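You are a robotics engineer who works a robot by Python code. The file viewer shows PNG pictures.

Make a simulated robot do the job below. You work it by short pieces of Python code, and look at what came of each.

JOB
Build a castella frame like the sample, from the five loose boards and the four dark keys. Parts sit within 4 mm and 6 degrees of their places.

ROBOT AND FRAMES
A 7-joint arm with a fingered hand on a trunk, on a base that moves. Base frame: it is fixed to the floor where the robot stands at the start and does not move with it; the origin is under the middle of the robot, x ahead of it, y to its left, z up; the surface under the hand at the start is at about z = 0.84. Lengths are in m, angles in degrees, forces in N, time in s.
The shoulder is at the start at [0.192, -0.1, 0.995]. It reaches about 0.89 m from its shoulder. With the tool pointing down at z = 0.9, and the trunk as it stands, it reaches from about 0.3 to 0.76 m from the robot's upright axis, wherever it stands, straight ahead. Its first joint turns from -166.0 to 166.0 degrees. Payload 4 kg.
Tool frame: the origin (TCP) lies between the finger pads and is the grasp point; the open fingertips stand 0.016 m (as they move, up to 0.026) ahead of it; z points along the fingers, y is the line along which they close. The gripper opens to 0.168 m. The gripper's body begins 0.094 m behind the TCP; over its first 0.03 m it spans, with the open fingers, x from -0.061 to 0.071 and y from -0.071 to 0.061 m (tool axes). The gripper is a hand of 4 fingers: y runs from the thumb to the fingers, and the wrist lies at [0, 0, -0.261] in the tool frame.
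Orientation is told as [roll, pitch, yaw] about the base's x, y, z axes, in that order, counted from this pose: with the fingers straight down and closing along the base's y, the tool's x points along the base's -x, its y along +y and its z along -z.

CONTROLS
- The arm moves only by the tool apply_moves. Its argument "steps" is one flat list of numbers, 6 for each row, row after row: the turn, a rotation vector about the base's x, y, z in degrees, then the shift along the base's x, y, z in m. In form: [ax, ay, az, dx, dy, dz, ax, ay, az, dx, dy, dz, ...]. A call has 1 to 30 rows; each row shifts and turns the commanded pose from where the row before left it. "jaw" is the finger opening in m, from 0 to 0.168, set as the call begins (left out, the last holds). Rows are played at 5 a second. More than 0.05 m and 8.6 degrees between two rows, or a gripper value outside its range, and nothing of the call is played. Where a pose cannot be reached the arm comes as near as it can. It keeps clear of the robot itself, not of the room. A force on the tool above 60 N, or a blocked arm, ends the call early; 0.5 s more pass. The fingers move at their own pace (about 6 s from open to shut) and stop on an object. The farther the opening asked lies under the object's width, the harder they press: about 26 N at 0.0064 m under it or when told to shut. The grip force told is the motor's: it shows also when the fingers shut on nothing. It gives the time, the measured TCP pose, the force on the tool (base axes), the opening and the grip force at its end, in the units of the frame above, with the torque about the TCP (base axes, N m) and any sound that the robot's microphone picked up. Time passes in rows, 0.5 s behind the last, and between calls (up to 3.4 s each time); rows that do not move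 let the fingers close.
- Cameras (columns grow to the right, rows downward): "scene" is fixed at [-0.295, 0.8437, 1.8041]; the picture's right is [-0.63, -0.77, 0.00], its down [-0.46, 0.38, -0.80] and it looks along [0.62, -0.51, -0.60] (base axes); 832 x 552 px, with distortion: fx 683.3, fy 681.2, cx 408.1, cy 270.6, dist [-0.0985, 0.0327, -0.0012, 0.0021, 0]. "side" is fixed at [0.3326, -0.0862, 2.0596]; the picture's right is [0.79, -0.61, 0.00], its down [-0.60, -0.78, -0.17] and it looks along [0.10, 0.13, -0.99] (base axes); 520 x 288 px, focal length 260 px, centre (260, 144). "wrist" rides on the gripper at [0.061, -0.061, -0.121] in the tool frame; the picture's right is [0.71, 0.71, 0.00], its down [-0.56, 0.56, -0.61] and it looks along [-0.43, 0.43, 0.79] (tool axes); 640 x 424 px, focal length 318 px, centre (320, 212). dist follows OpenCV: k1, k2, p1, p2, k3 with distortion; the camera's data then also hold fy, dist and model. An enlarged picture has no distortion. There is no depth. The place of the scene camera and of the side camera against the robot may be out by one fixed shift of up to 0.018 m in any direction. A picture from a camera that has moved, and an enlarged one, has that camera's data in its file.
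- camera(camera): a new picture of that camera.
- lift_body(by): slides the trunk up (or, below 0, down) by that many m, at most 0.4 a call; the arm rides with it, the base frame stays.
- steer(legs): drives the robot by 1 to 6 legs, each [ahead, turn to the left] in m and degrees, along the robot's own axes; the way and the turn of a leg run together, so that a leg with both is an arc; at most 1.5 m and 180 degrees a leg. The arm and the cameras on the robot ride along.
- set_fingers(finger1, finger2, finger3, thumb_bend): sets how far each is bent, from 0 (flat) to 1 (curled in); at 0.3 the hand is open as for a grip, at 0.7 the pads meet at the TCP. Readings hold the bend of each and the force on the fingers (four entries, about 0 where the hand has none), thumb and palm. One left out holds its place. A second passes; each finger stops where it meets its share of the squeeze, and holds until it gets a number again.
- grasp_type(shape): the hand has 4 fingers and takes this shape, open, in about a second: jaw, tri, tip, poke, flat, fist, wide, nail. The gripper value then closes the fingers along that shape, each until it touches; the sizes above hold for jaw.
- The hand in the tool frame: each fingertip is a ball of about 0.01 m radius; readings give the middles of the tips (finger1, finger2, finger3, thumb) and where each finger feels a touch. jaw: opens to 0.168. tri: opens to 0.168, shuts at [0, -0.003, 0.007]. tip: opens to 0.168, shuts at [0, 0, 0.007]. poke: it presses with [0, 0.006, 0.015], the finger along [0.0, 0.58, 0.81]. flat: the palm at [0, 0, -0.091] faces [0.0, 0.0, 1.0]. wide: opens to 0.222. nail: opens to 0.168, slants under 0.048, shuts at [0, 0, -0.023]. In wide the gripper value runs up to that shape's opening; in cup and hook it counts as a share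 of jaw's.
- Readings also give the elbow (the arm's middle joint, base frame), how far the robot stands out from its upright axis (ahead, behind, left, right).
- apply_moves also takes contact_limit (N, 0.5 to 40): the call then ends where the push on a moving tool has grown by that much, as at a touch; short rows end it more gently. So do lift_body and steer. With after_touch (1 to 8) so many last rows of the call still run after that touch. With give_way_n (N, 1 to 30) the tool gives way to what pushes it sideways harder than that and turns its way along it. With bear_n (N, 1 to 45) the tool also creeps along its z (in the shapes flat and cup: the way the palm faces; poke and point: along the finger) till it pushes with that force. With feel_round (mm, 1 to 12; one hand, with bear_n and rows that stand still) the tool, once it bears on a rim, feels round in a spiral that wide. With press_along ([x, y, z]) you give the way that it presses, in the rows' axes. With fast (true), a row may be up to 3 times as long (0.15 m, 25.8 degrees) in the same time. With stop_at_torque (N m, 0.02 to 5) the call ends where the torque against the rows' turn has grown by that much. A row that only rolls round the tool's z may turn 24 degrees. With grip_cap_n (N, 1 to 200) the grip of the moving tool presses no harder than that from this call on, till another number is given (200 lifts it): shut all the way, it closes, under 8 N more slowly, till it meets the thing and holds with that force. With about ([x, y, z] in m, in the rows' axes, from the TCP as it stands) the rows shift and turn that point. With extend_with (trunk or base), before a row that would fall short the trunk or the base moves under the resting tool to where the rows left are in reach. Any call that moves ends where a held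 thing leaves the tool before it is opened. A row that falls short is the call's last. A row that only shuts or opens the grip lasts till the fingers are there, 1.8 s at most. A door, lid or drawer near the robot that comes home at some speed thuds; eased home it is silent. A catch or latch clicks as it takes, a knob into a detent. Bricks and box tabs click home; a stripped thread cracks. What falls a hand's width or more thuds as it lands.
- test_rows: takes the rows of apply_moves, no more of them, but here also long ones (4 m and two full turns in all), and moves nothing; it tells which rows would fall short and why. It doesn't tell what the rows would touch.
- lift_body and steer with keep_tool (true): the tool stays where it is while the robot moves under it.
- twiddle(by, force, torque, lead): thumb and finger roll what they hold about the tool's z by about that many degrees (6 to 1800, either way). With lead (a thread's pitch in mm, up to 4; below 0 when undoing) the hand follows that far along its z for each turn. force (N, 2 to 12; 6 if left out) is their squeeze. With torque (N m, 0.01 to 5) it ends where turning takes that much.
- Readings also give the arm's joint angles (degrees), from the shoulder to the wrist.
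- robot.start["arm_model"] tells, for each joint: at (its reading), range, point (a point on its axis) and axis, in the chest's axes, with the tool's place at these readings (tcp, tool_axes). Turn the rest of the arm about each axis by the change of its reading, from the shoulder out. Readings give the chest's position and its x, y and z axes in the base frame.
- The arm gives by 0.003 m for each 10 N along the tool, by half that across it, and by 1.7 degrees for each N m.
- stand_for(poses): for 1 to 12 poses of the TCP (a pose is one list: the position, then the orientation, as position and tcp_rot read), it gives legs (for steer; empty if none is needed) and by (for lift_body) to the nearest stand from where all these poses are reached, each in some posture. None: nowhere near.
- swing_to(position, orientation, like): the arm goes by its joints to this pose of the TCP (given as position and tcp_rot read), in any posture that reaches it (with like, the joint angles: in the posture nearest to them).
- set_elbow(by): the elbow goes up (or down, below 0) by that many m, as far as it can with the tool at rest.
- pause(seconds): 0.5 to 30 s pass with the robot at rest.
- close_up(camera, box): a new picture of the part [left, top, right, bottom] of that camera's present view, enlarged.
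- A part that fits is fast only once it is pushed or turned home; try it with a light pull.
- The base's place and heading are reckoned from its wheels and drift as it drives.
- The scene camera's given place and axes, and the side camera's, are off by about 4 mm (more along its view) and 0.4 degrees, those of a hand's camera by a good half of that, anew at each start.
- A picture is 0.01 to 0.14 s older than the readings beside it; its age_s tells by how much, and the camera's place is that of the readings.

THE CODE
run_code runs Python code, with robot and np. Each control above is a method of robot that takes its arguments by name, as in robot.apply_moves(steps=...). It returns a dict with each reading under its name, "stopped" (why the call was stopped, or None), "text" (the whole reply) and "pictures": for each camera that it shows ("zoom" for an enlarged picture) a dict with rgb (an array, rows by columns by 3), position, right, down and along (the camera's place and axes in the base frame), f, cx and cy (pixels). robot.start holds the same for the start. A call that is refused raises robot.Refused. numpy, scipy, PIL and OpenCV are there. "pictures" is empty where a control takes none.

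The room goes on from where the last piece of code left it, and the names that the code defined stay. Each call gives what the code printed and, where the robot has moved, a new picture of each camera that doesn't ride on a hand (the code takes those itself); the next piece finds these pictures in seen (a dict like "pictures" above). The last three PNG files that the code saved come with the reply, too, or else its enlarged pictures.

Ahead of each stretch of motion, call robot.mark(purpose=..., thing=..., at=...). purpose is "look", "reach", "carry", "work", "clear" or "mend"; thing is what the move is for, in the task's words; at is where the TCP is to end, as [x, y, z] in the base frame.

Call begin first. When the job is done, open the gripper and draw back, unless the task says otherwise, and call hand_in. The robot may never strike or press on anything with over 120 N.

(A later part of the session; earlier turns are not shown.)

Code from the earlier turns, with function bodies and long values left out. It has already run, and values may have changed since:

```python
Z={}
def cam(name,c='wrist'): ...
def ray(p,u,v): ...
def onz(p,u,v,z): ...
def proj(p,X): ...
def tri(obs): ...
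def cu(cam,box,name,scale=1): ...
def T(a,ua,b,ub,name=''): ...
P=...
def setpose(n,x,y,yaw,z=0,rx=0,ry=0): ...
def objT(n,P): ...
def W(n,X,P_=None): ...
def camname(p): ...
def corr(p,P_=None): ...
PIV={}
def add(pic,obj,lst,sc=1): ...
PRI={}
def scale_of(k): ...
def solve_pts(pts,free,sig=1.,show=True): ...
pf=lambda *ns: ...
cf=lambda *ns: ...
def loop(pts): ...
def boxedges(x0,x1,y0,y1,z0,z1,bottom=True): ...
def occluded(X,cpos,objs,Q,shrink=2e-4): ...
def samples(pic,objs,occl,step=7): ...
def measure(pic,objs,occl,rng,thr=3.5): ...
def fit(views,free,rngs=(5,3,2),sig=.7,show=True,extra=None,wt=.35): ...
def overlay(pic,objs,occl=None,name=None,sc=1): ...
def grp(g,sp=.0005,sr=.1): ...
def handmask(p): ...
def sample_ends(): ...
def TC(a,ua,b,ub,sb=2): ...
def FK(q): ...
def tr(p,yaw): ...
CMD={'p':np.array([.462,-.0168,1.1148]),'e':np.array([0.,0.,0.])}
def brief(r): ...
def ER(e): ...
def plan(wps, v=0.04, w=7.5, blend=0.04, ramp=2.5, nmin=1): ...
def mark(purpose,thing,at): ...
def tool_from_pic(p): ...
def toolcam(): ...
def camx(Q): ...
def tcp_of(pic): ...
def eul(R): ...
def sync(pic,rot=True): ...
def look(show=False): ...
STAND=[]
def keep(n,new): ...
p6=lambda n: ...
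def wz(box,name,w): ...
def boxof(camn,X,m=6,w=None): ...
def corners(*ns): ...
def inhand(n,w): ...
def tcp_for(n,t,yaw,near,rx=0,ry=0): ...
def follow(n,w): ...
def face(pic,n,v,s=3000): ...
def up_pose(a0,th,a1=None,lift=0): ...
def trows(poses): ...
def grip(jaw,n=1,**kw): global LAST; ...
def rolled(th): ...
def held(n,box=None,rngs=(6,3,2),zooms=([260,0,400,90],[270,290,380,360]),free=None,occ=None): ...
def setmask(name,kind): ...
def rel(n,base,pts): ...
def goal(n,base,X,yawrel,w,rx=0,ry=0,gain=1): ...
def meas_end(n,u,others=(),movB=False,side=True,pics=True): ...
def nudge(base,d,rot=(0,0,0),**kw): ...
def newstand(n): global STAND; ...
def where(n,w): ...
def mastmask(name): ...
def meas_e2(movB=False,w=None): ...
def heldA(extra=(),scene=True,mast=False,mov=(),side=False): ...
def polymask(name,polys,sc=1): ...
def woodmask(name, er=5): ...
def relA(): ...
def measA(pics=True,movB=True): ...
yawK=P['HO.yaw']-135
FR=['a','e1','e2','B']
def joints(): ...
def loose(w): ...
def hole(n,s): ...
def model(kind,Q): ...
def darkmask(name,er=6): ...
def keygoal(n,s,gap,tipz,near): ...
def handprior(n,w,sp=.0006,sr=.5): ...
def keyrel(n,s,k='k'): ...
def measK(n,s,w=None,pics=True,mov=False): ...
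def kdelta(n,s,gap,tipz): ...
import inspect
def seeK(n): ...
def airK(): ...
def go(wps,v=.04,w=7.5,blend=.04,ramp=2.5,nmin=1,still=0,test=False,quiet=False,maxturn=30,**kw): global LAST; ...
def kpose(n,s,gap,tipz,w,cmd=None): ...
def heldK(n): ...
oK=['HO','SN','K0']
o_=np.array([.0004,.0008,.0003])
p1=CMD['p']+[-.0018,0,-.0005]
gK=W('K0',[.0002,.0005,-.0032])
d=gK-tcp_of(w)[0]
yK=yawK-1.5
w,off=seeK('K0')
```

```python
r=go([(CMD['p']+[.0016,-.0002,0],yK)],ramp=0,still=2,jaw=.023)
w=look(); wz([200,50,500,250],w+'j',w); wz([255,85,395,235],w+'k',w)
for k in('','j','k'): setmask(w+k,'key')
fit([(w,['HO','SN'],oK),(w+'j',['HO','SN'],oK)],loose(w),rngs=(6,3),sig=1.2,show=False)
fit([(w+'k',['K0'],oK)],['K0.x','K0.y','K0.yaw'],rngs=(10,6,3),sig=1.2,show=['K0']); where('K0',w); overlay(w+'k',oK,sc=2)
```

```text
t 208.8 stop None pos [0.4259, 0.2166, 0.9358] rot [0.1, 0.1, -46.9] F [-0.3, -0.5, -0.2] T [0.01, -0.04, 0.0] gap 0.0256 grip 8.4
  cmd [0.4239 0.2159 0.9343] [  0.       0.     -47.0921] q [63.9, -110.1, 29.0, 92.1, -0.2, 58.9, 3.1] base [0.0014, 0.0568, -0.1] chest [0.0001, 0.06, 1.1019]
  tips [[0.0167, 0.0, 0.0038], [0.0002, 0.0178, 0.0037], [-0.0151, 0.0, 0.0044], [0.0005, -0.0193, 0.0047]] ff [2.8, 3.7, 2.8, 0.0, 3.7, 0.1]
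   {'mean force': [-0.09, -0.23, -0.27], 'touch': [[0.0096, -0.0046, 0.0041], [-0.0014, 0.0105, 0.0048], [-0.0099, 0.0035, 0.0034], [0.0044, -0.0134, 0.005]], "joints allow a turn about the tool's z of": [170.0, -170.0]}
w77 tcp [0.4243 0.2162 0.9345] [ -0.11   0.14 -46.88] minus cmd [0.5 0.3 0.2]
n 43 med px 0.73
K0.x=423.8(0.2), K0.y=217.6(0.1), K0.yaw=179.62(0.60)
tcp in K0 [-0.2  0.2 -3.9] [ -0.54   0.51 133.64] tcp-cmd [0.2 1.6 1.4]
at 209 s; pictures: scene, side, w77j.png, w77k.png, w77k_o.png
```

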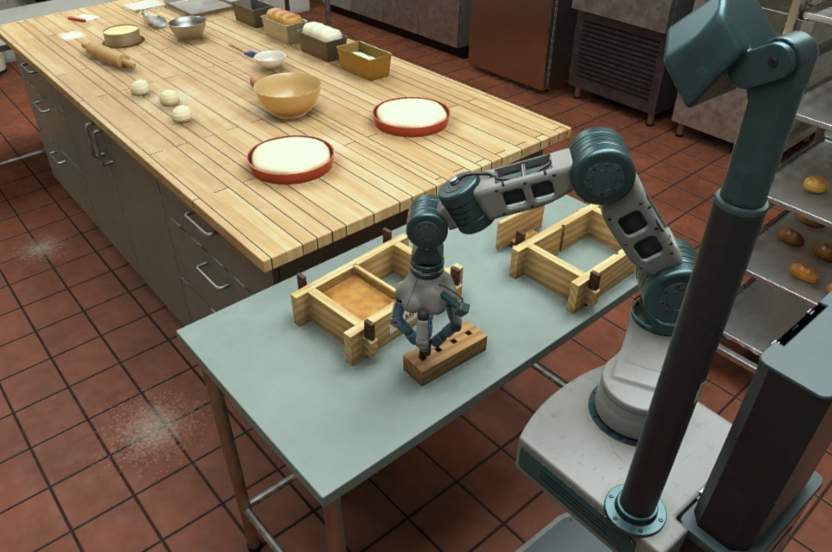

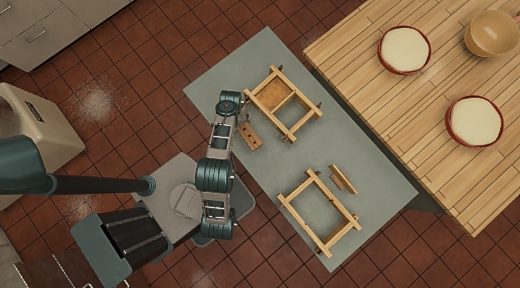

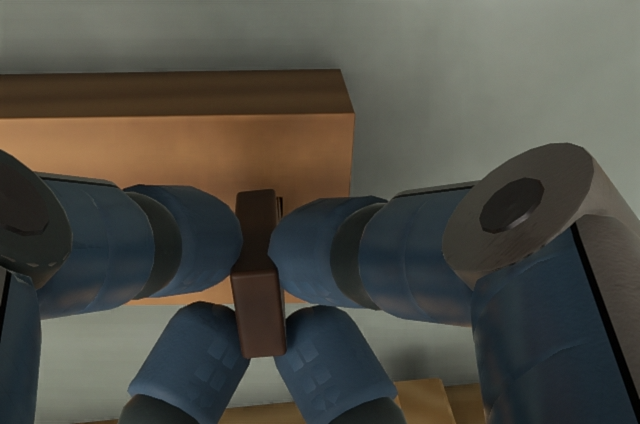

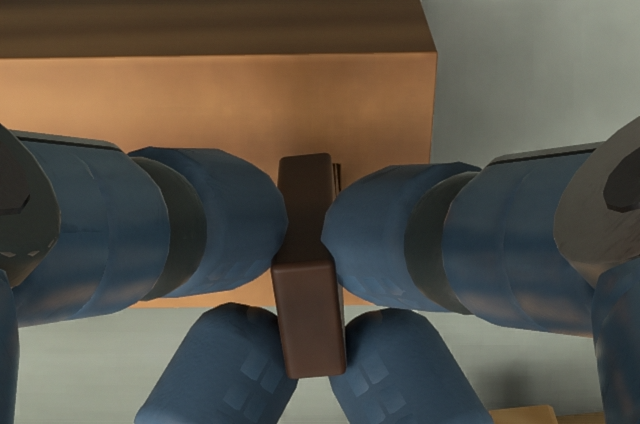

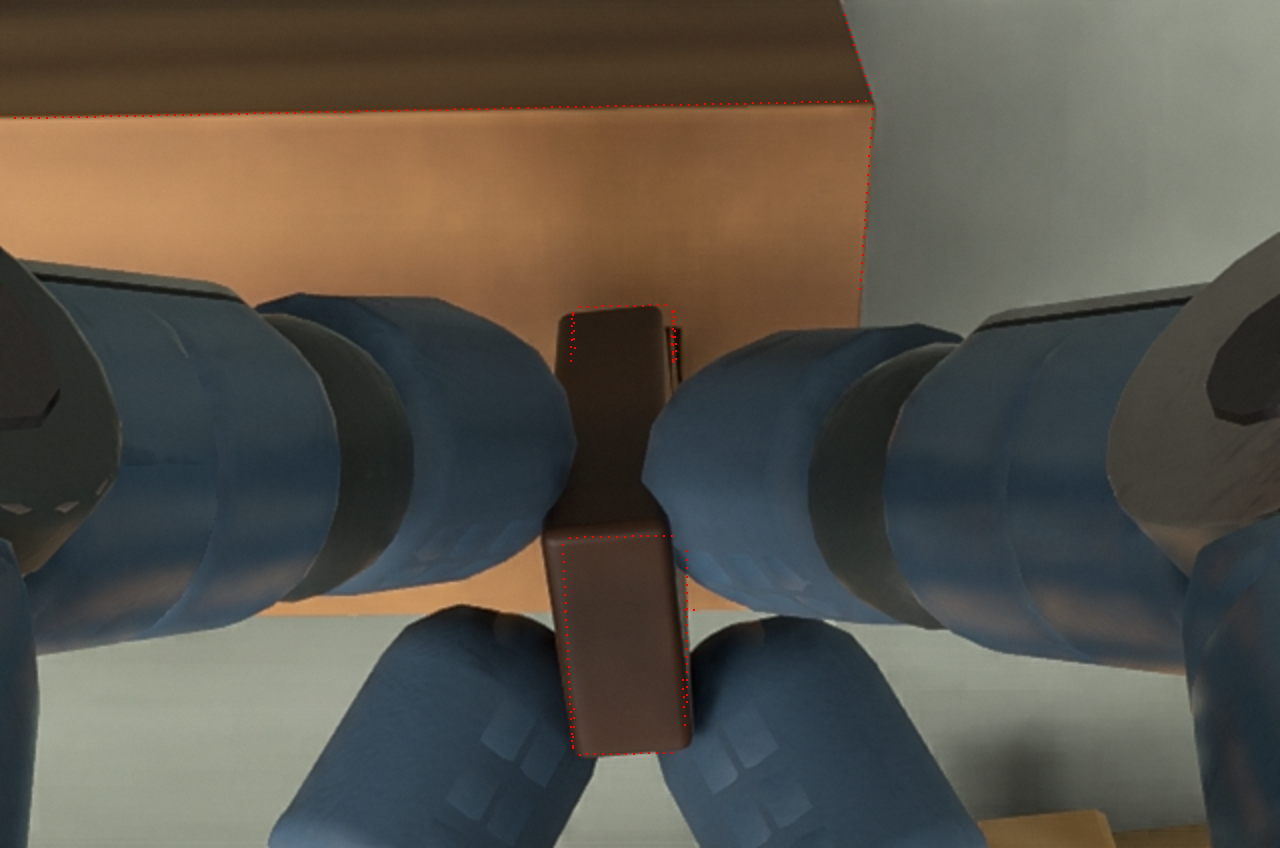

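```python
grip(0.,2,grip_cap_n=8)
P['K0.yaw']=178.2; P['K0.y']-=.0006
w=heldK('K0')
```

```text
t 209.4 stop None pos [0.4259, 0.2166, 0.9358] rot [0.1, 0.1, -46.9] F [0.1, 0.7, 0.1] T [-0.04, -0.01, 0.04] gap 0.026 grip 8.0
  cmd [0.4239 0.2159 0.9343] [  0.       0.     -47.0921] q [63.9, -110.1, 29.0, 92.1, -0.2, 58.9, 3.1] base [0.0014, 0.0568, -0.1] chest [0.0001, 0.06, 1.1019]
  tips [[0.0167, 0.0, 0.0038], [0.0002, 0.0178, 0.0037], [-0.0151, 0.0, 0.0044], [0.0005, -0.0193, 0.0047]] ff [3.3, 4.5, 3.4, 0.0, 4.3, 0.1]
   {'mean force': [-0.23, -0.18, 0.01], 'touch': [[0.01, -0.0043, 0.0034], [-0.002, 0.0109, 0.0042], [-0.0098, 0.0037, 0.0036], [0.004, -0.0124, 0.0044]], "joints allow a turn about the tool's z of": [170.0, -170.0]}
w78 tcp [0.4242 0.2162 0.9345] [ -0.11   0.14 -46.88] minus cmd [0.4 0.3 0.2]
yaw seed 185.6777991034924
n 58 med px 0.35
k.x=424.0(0.2), k.y=217.3(0.1), k.yaw=184.79(0.77)
n 111 med px 0.5
k.x=423.7(0.2), k.y=217.3(0.1), k.yaw=184.80(0.70), k.rx=-0.19(0.35), k.ry=1.39(0.37)
tcp in k [-0.2 -0.1 -3.8] tool rot in obj [ -1.27   0.81 128.45]
at 209 s; pictures: scene, side, w78s.png, w78k_o.png, w78s_o.png
```

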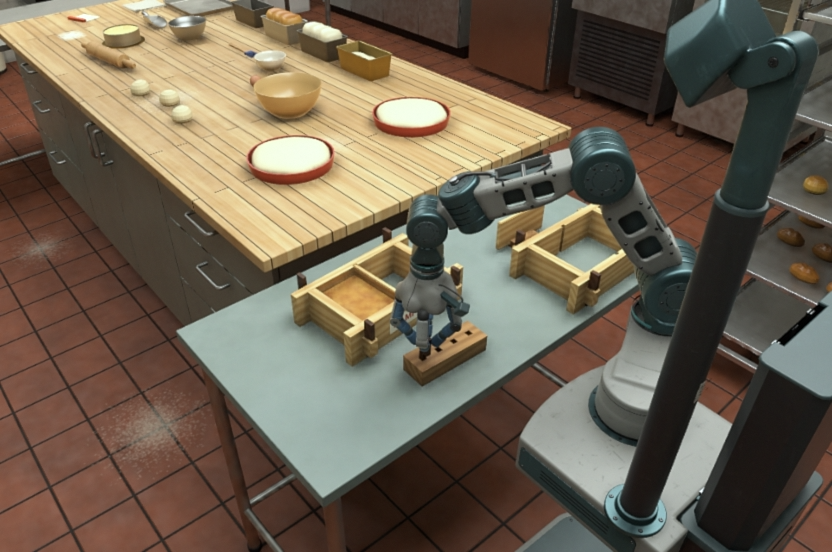

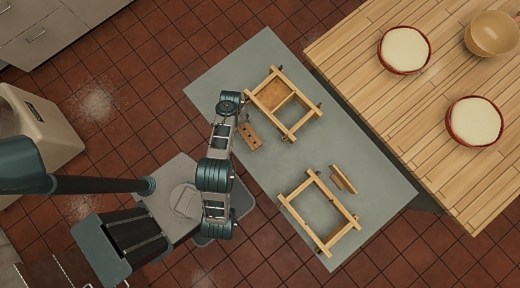

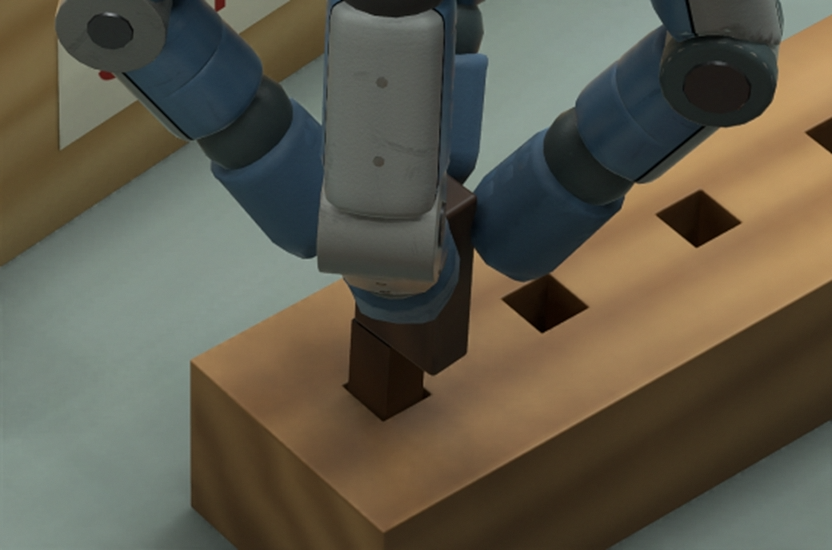

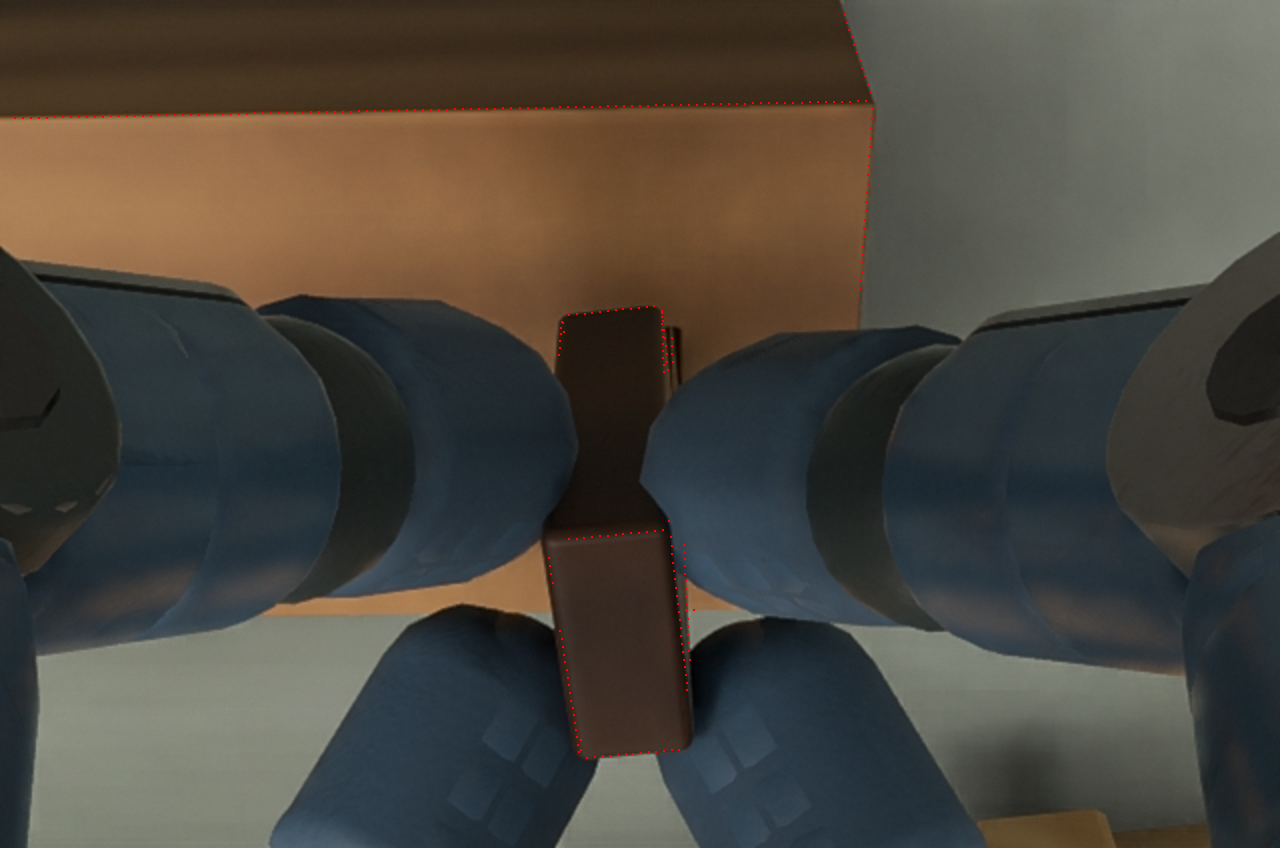

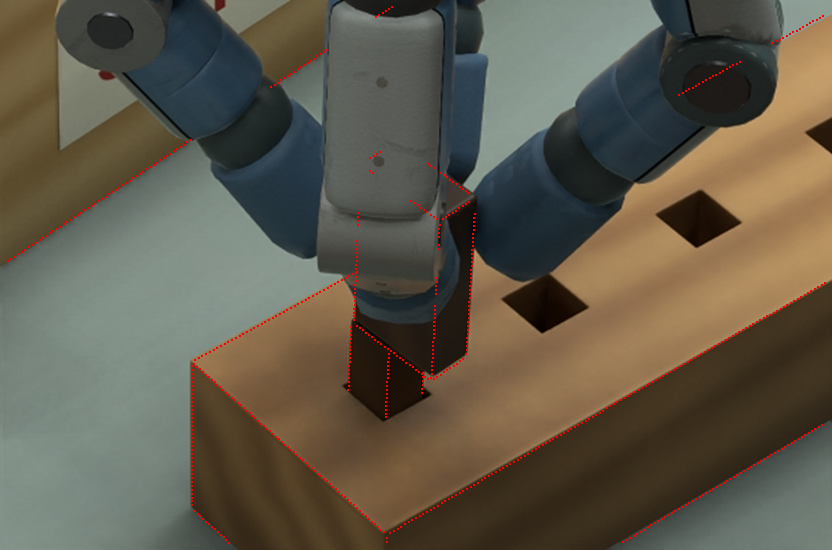

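```python
cu('side',[110,110,350,270],'basetop'); cu('scene',[400,250,832,552],'basesc')
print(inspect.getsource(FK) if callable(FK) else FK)
def bp(pic,uv,z):
    c=corr(Z[pic]); d=c['along']+c['right']*(uv[0]-c['cx'])/c['f']+c['down']*(uv[1]-c['cy'])/c['f']; return c['position']+d*(z-c['position'][2])/d[2]
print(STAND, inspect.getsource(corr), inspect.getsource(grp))
print({k:round(v,5) for k,v in P.items() if k.split('.')[0] in STAND})
```

```text
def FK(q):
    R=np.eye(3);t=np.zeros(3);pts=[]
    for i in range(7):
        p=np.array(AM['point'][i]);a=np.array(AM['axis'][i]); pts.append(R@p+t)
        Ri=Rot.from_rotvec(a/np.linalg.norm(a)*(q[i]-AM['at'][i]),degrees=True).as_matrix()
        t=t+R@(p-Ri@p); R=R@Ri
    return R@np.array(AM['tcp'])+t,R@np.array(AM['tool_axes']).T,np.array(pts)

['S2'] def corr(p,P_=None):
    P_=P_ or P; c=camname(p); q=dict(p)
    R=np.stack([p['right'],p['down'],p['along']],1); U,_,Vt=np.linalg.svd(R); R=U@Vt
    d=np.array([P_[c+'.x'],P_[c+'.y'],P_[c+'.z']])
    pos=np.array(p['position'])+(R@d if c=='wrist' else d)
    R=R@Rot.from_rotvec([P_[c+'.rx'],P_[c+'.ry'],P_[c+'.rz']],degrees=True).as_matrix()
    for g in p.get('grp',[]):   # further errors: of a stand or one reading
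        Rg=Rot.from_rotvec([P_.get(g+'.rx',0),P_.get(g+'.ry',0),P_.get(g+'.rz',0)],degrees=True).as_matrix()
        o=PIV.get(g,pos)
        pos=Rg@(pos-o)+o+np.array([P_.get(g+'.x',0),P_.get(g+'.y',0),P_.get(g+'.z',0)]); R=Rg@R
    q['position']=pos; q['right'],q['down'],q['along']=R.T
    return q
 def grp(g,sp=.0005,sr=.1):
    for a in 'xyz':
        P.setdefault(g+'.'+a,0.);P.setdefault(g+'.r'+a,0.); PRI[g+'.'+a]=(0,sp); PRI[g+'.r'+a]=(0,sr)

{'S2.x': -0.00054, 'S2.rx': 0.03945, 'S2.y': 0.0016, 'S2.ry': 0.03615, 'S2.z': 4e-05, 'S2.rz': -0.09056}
at 209 s; pictures: basetop.png, basesc.png
```

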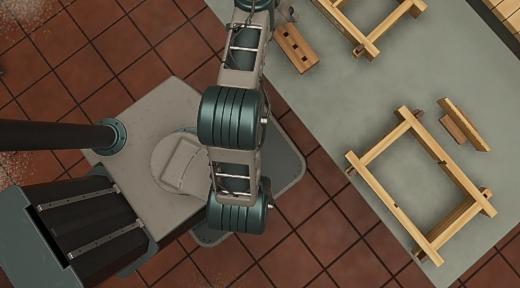

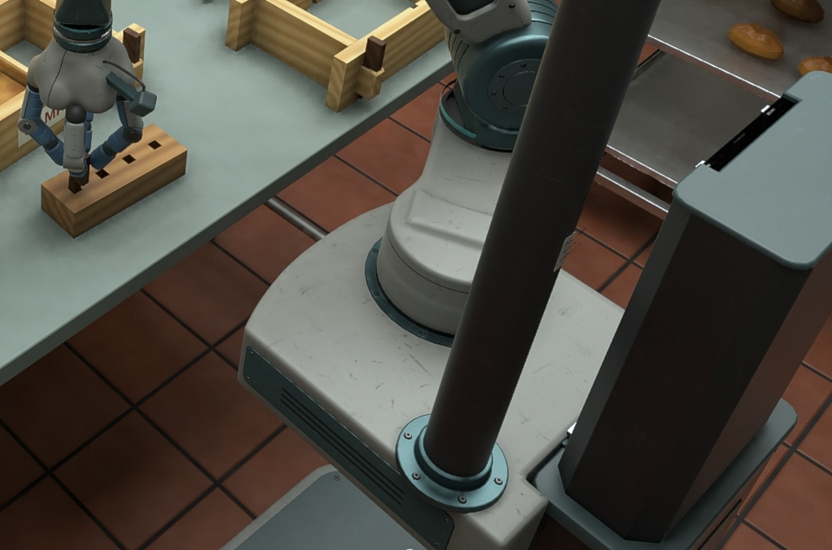

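```python
print([np.round(bp('basesc',uv,.944),3) for uv in [(250,315),(300,258),(350,218),(392,203)]],[np.round(bp('basesc',uv,.8394),3) for uv in [(0,360),(230,205),(440,65)]], np.round(bp('basetop',(305,170),.25),3))
pg,eg=keygoal('e2',1,.0007,.0074,-225); print(pg,eg)
mark('carry','fourth dark key',pg)
r=go([(CMD['p']+[0,0,.108],CMD['e'])],v=.018,ramp=3.5)
oK=['HO','SN']
w=airK()
ph,eh=keygoal('e2',1,.003,.105,-225); ph=ph+[-.11-.002,0,-.001]; print(ph,eh)
wps=[(ph,eh)]
X=go(wps,v=.034,w=8.2,ramp=4,test=True,maxturn=190)
```

```text
[array([0.149, 0.243, 0.944]), array([0.168, 0.152, 0.944]), array([0.172, 0.071, 0.944]), array([0.159, 0.02 , 0.944])] [array([0.322, 0.407, 0.839]), array([0.33 , 0.068, 0.839]), array([ 0.338, -0.34 ,  0.839])] [ 0.226 -0.147  0.25 ]
[ 0.5723 -0.4378  0.9377] [  -1.2699    0.8104 -229.0926]
t 211.5 stop None pos [0.4261, 0.2141, 1.0434] rot [0.2, 0.1, -46.9] F [0.1, 0.1, -0.4] T [0.02, 0.01, 0.02] gap 0.026 grip 7.8
  cmd [0.4239 0.2159 1.0423] [  0.       0.     -47.0921] q [58.3, -105.0, 18.9, 85.2, -0.5, 75.8, 3.9] base [0.0014, 0.0568, -0.1] chest [0.0001, 0.06, 1.1019]
  tips [[0.0167, 0.0, 0.0038], [0.0002, 0.0178, 0.0037], [-0.0151, 0.0, 0.0044], [0.0005, -0.0193, 0.0047]] ff [3.2, 4.4, 3.4, 0.0, 4.2, 0.0]
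   {'touch': [[0.0105, -0.0055, 0.0044], [-0.0015, 0.0112, 0.0037], [-0.0099, 0.0036, 0.0043], [0.0042, -0.0129, 0.0052]], "joints allow a turn about the tool's z of": [170.0, -170.0]}
w79 tcp [0.4255 0.2158 1.0431] [  0.04   0.12 -46.95] minus cmd [ 1.6 -0.1  0.8]
n 375 med px 0.4
k.x=423.8(0.4), k.y=215.8(0.4), k.z=206.8(0.5), k.yaw=-175.27(0.61), k.rx=-0.31(0.22), k.ry=1.33(0.23)
tcp in k [-0.2 -0.1 -3.9] tool rot in obj [ -1.2    0.69 128.39]
[ 0.4626 -0.4377  1.0342] [  -1.1971    0.6851 -229.1512]
26 rows: every row is in reach
fingertips at the last pose, as now bent (base frame): [[0.476, -0.451, 1.031], [0.452, -0.451, 1.031], [0.455, -0.427, 1.031], [0.48, -0.426, 1.03]]
at 212 s; pictures: scene, side, w79s.png, w79k_o.png, w79s_o.png
```

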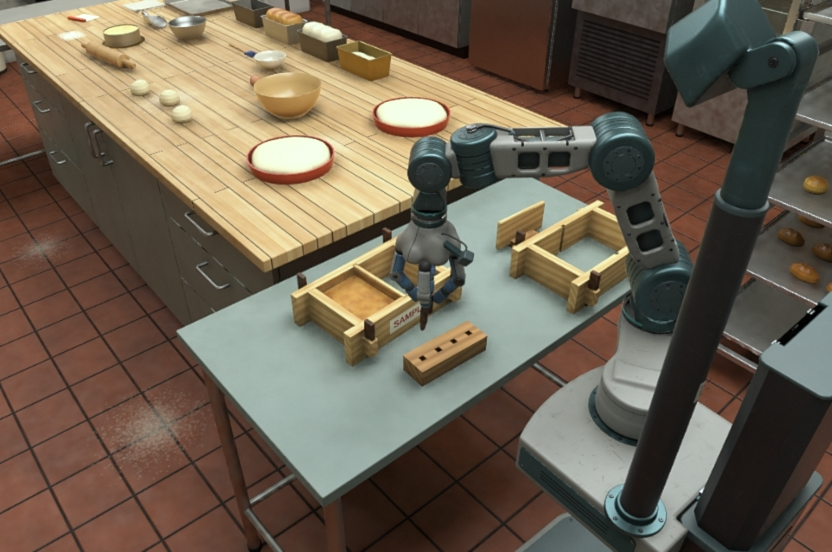

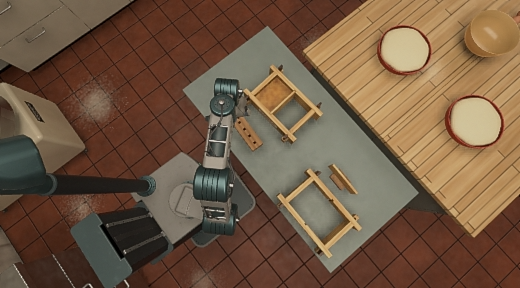

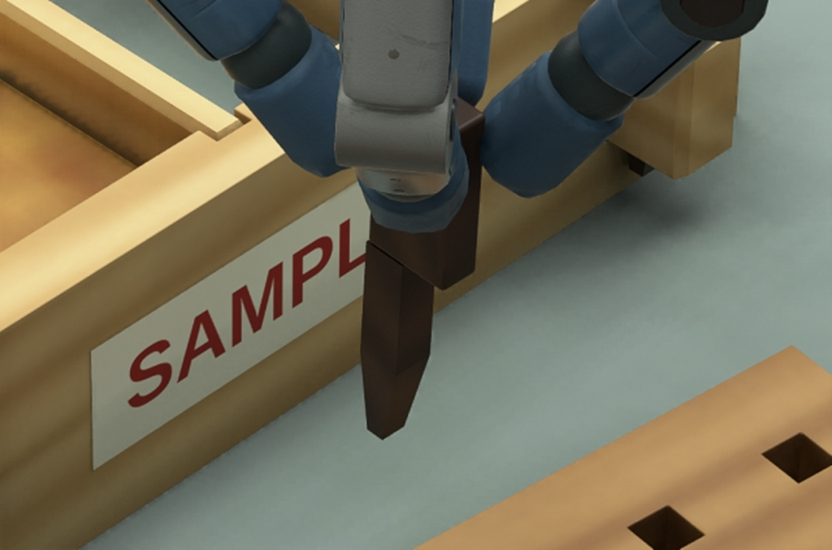

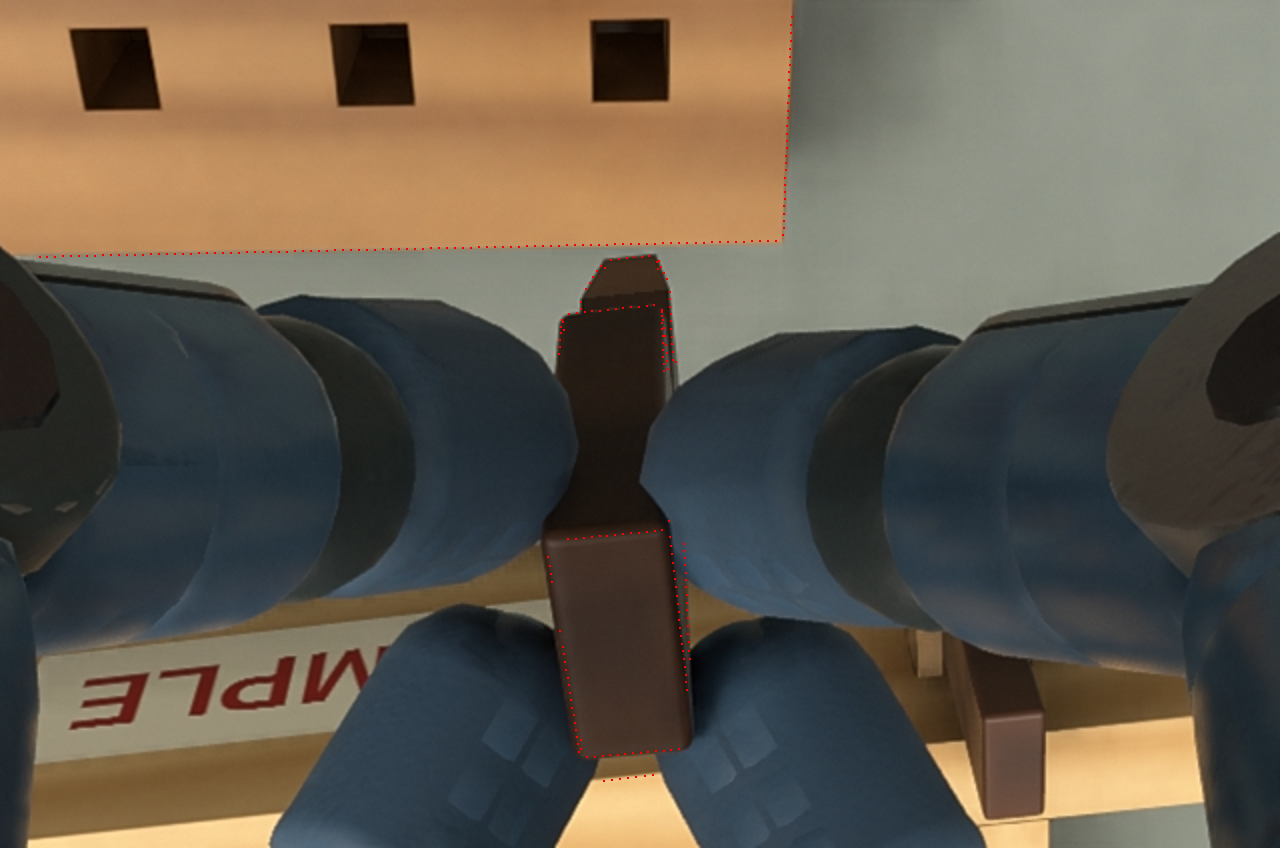

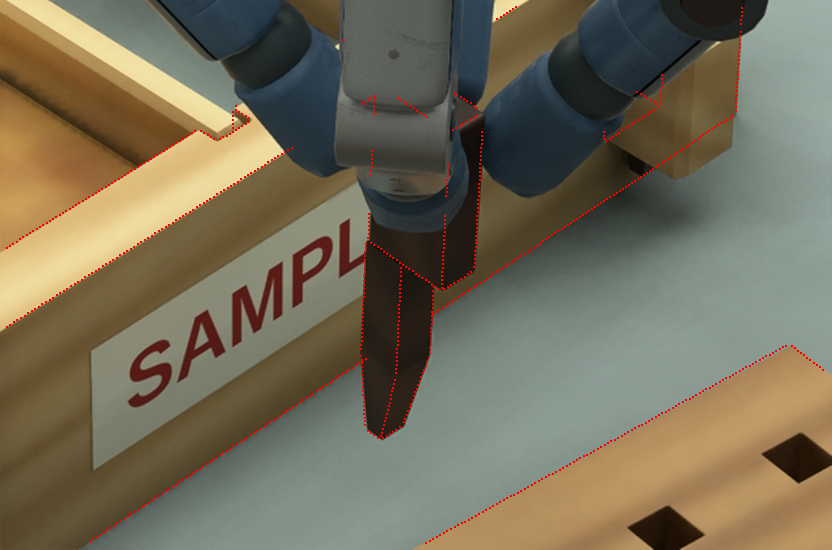

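```python
r=go(wps,v=.034,w=8.2,ramp=4,maxturn=190)
assert not r['stopped'] and 'out of reach' not in r['text'] and min(np.array(r['finger forces'])[[0,1,2,4]])>1.5
b0=np.array(r['robot x, y, heading']); t0=np.array(r['position'])
r=robot.steer(legs=[[0.11,0.]]); LAST=r; brief(r)
b1=np.array(r['robot x, y, heading']); dh=b1[2]-b0[2]; Rz=ER([0,0,dh])
CMD['p']=Rz.apply(CMD['p']-[b0[0],b0[1],0])+[b1[0],b1[1],0]; CMD['e']=CMD['e']+[0,0,dh]
print(CMD, PIV)
w=look(True)
```

```text
t 217.2 stop None pos [0.4656, -0.4391, 1.0358] rot [-1.2, 0.7, 131.1] F [0.3, 0.4, -0.3] T [0.02, 0.0, -0.04] gap 0.0249 grip 7.6
  cmd [ 0.4626 -0.4377  1.0342] [  -1.1971    0.6851 -229.1512] q [70.1, -22.8, 41.4, 52.0, -15.6, 85.7, 107.0] base [0.0014, 0.0568, -0.1] chest [-0.0002, 0.06, 1.1026]
  tips [[0.016, 0.0, 0.0046], [0.0002, 0.0178, 0.0037], [-0.0151, 0.0, 0.0044], [0.0005, -0.0193, 0.0047]] ff [3.8, 4.5, 3.7, 0.0, 4.4, 0.1]
   {'touch': [[0.0095, -0.0052, 0.0034], [-0.0021, 0.0115, 0.0049], [-0.0103, 0.0046, 0.0053], [0.0023, -0.0135, 0.0047]], "joints allow a turn about the tool's z of": [70.0, -300.0]}
t 218.7 stop None pos [0.5753, -0.4388, 1.0337] rot [-1.1, 0.8, 130.8] F [-0.5, 0.0, -0.3] T [-0.03, -0.01, -0.01] gap 0.0249 grip 8.1
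  cmd [ 0.4626 -0.4377  1.0342] [  -1.1971    0.6851 -229.1512] q [70.2, -23.0, 41.4, 51.9, -15.1, 85.7, 107.0] base [0.1059, 0.057, -0.4] chest [0.1091, 0.0608, 1.1034]
  tips [[0.016, 0.0, 0.0046], [0.0002, 0.0178, 0.0037], [-0.0151, 0.0, 0.0044], [0.0005, -0.0193, 0.0047]] ff [3.8, 4.4, 3.7, 0.0, 4.3, 0.0]
   {'touch': [[0.0101, -0.0049, 0.0043], [-0.0022, 0.0111, 0.0047], [-0.0095, 0.0052, 0.0047], [0.0031, -0.0131, 0.0046]]}
{'p': array([ 0.5645, -0.4399,  1.0342]), 'e': array([  -1.1971,    0.6851, -229.4512])} {'S1': array([0.1173, 0.0589, 0.    ]), 'S2': array([0.0002, 0.0618, 0.    ])}
w80 tcp [ 0.5739 -0.4384  1.0321] [  -1.16    0.77 -229.3 ] minus cmd [ 9.4  1.5 -2.1]
at 219 s; pictures: scene, side, w80.png
```

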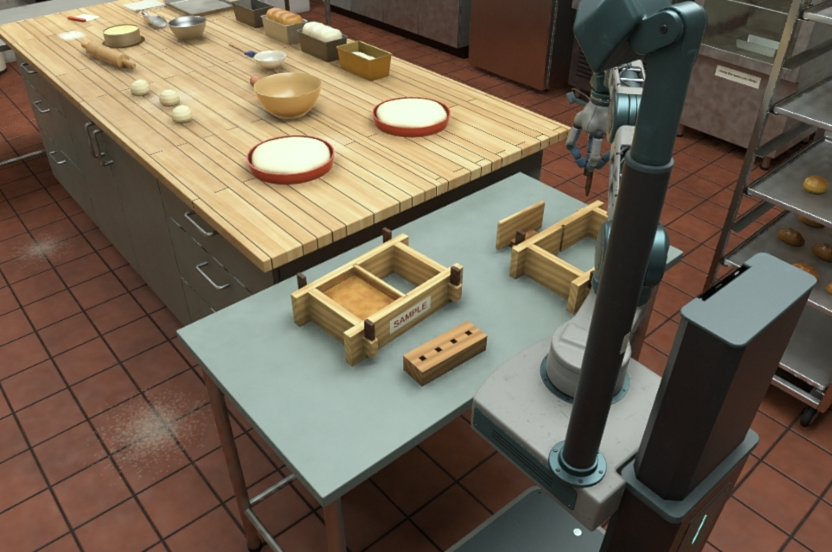

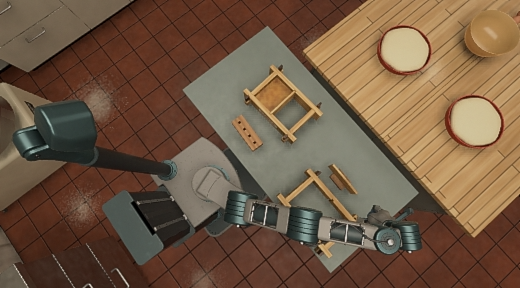

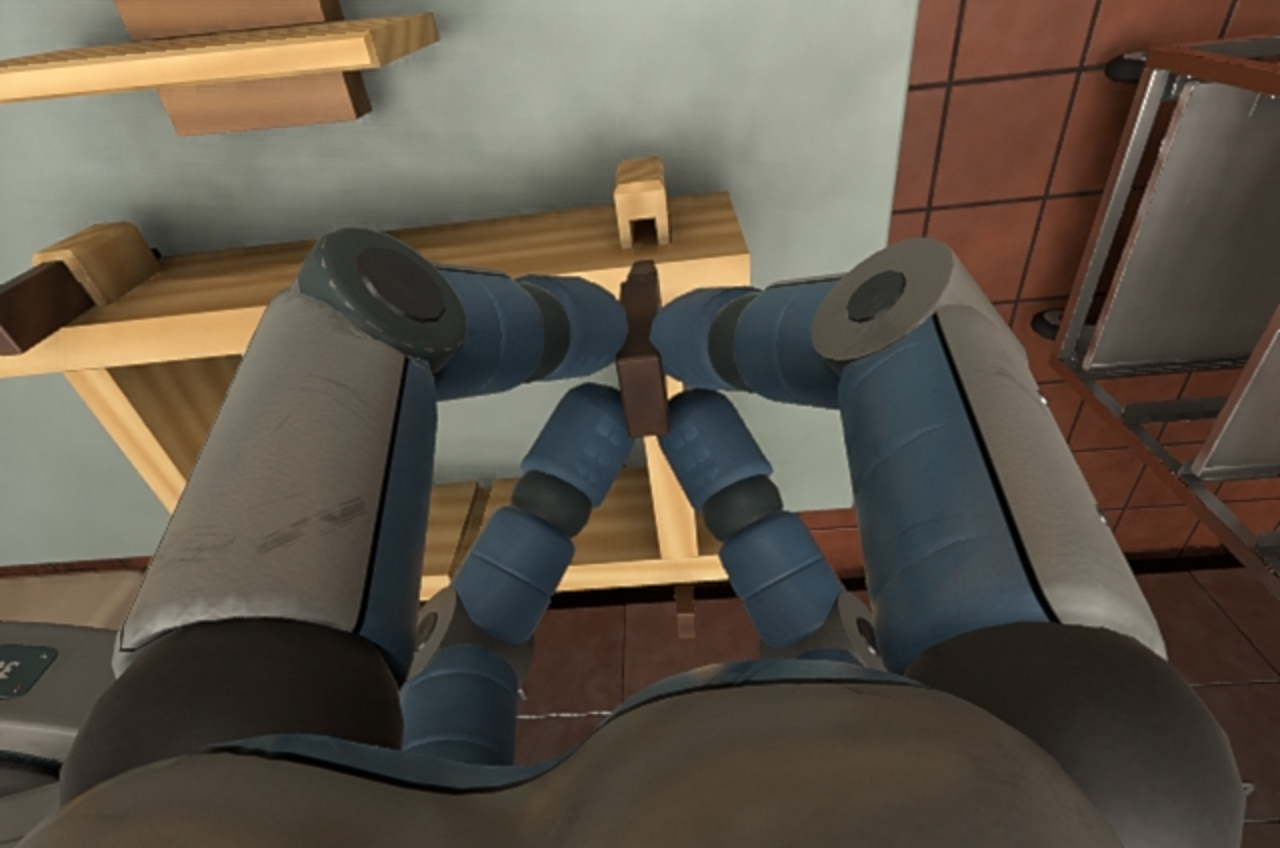

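```python
CMD['p']=np.array([.4626+.1097,-.4377,1.0342]); CMD['e']=np.array([-1.1971,0.6851,-229.2])
grp('S3',.01,1.); PIV['S3']=np.array([.109,.0608,0.])
for a in ['x','y','z','rx','ry','rz']: P['S3.'+a]=P['S2.'+a]
PRI['S3.z']=(0,.001); PRI['S3.rx']=(0,.1); PRI['S3.ry']=(0,.1)
STAND[:]=['S3']; Z[w]['grp']=[Z[w]['grp'][0],'S3']
setmask(w,'key'); oF=FR+['k1','k2','k3']
fit([(w,FR,oF)],['S3.x','S3.y','S3.rz'],rngs=(8,5,3),sig=1.5,show=['S3'])
w=measK('e2',1,w); w80=w
print({k:round(v,4) for k,v in P.items() if k.split('.')[0] in('D','ST')})
wz([0,0,240,160],w+'d',w); overlay(w+'d',['D','ST','B','e1','k3'],sc=2)
```

```text
n 177 med px 0.32
S3.x=1.9(1.4), S3.y=0.8(1.6), S3.rz=-0.06(0.21)
n 791 med px 0.26
g80.x=0.6(0.3), g80.y=-0.3(0.4), g80.z=1.1(0.4), g80.rx=0.01(0.08), g80.ry=0.01(0.07), g80.rz=0.01(0.06)
tcp in k [-0.4 -0.4 -4.1] tool rot in obj [ -0.84   0.8  128.34]
tcp-cmd [ 4.9 -1.4 -0.9]
gap/side/z at tip, knee, head: [[6.1, -0.9, 103.2], [6.0, -1.0, 125.4], [5.9, -1.1, 155.9]] rot [ 0.23 -0.22 -0.04]
{'D.x': 0.6458, 'D.y': -0.2846, 'D.yaw': 90.4657, 'D.z': 0, 'D.rx': 0.0678, 'D.ry': 0}
Traceback (most recent call last):
  File "code9", line 111, in overlay
    for n,I,S_,uv,tg in samples(pic,objs,occl or objs,step=4):
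                        ~~~~~~~^^^^^^^^^^^^^^^^^^^^^^^^^^^^^^
  File "code9", line 65, in samples
    ok&=~occluded(X,p['position'],occl,P)
         ~~~~~~~~^^^^^^^^^^^^^^^^^^^^^^^^
  File "code9", line 43, in occluded
    R,t=objT(n,Q); _,Bx=model(KIND[n],Q)
        ~~~~^^^^^
  File "code8", line 17, in objT
    R=Rot.from_euler('xyz',[P[n+'.rx'],P[n+'.ry'],P[n+'.yaw']],degrees=True).as_matrix()
                            ~^^^^^^^^^
KeyError: 'ST.rx'
at 219 s; pictures: w80k_o.png, w80s_o.png, w80d.png
```

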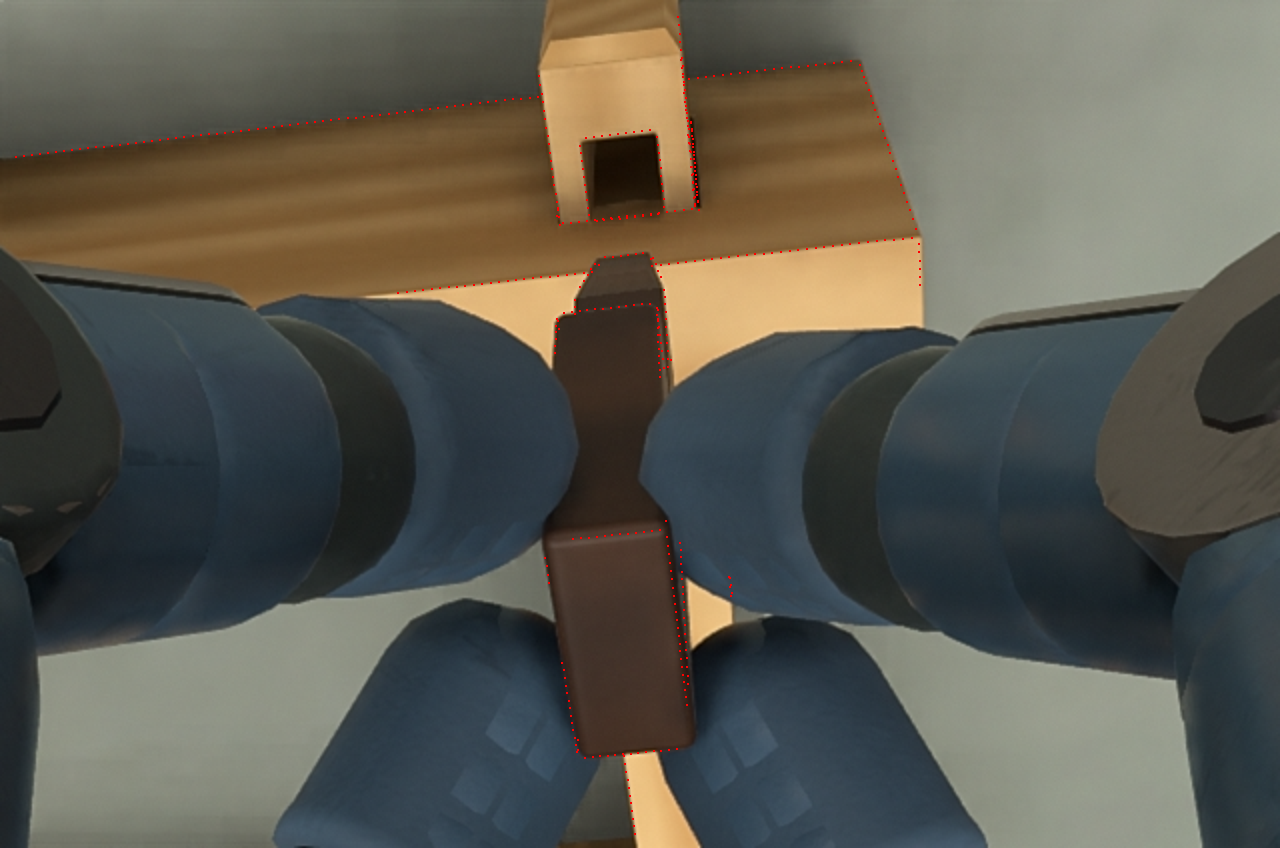

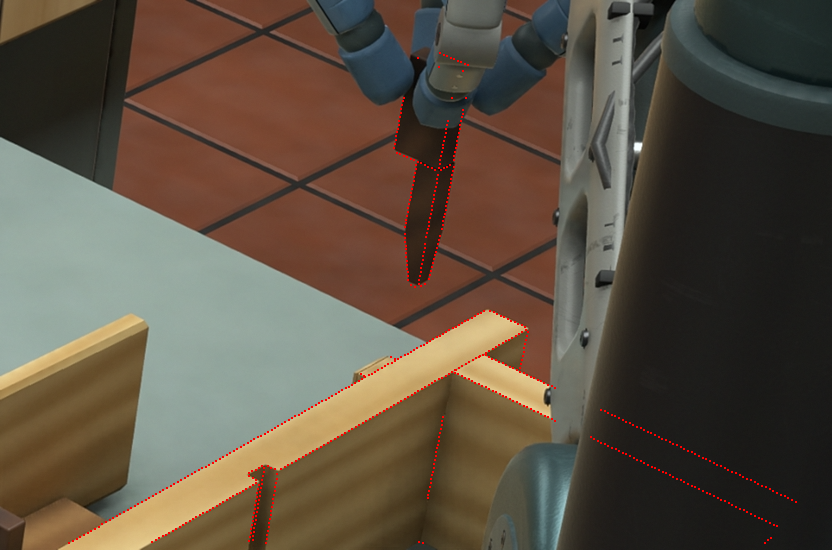

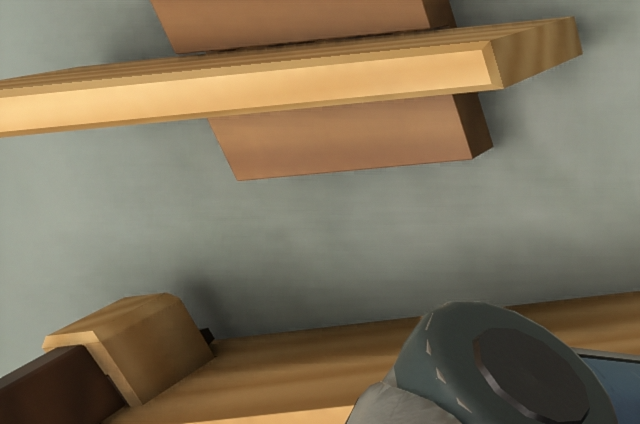

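```python
wps=[kpose('e2',1,3.0,80,w),kpose('e2',1,1.9,52,w)]
wps=[(p+[0,-.0003,0],e) for p,e in wps]; print(CMD,wps)
r=go(wps,v=.005,ramp=1.5,blend=.006,contact_limit=3,maxturn=2)
w=measK('e2',1)
```

```text
{'p': array([ 0.5723, -0.4377,  1.0342]), 'e': array([  -1.1971,    0.6851, -229.2   ])} [(array([ 0.5695, -0.4368,  1.0109]), array([  -0.8826,    0.727 , -229.1521])), (array([ 0.5684, -0.4369,  0.9829]), array([  -0.8826,    0.727 , -229.1521]))]
t 221.6 stop None pos [0.5699, -0.4366, 0.9833] rot [-0.7, 0.9, 130.7] F [-0.3, 0.0, 0.2] T [0.04, 0.03, 0.01] gap 0.0249 grip 8.0
  cmd [ 0.5684 -0.4369  0.9829] [  -0.8826    0.727  -229.1521] q [79.1, -36.5, 43.6, 58.4, -2.6, 77.1, 99.0] base [0.1057, 0.0571, -0.4] chest [0.1087, 0.0609, 1.1038]
  tips [[0.016, 0.0, 0.0046], [0.0002, 0.0178, 0.0037], [-0.0151, 0.0, 0.0044], [0.0005, -0.0193, 0.0047]] ff [3.7, 4.4, 3.7, 0.0, 4.3, 0.0]
   {'touch': [[0.0105, -0.0052, 0.0037], [-0.0019, 0.0112, 0.0043], [-0.01, 0.0044, 0.0048], [0.0035, -0.0137, 0.0052]], "joints allow a turn about the tool's z of": [80.0, -330.0]}
w81 tcp [ 0.5718 -0.4373  0.9819] [  -0.76    0.81 -229.21] minus cmd [ 3.4 -0.4 -1. ]
n 769 med px 0.17
g81.x=0.2(0.4), g81.y=0.3(0.4), g81.z=0.3(0.4), g81.rx=-0.00(0.08), g81.ry=0.05(0.08), g81.rz=-0.06(0.06)
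tcp in k [-0.5 -0.3 -4.1] tool rot in obj [ -0.86   0.69 128.26]
tcp-cmd [ 3.5  0.  -0.6]
gap/side/z at tip, knee, head: [[0.5, 0.9, 52.4], [0.6, 0.9, 74.5], [0.6, 1.0, 105.0]] rot [-0.15  0.05  0.01]
at 222 s; pictures: scene, side, w81s.png, w81k_o.png, w81s_o.png
```

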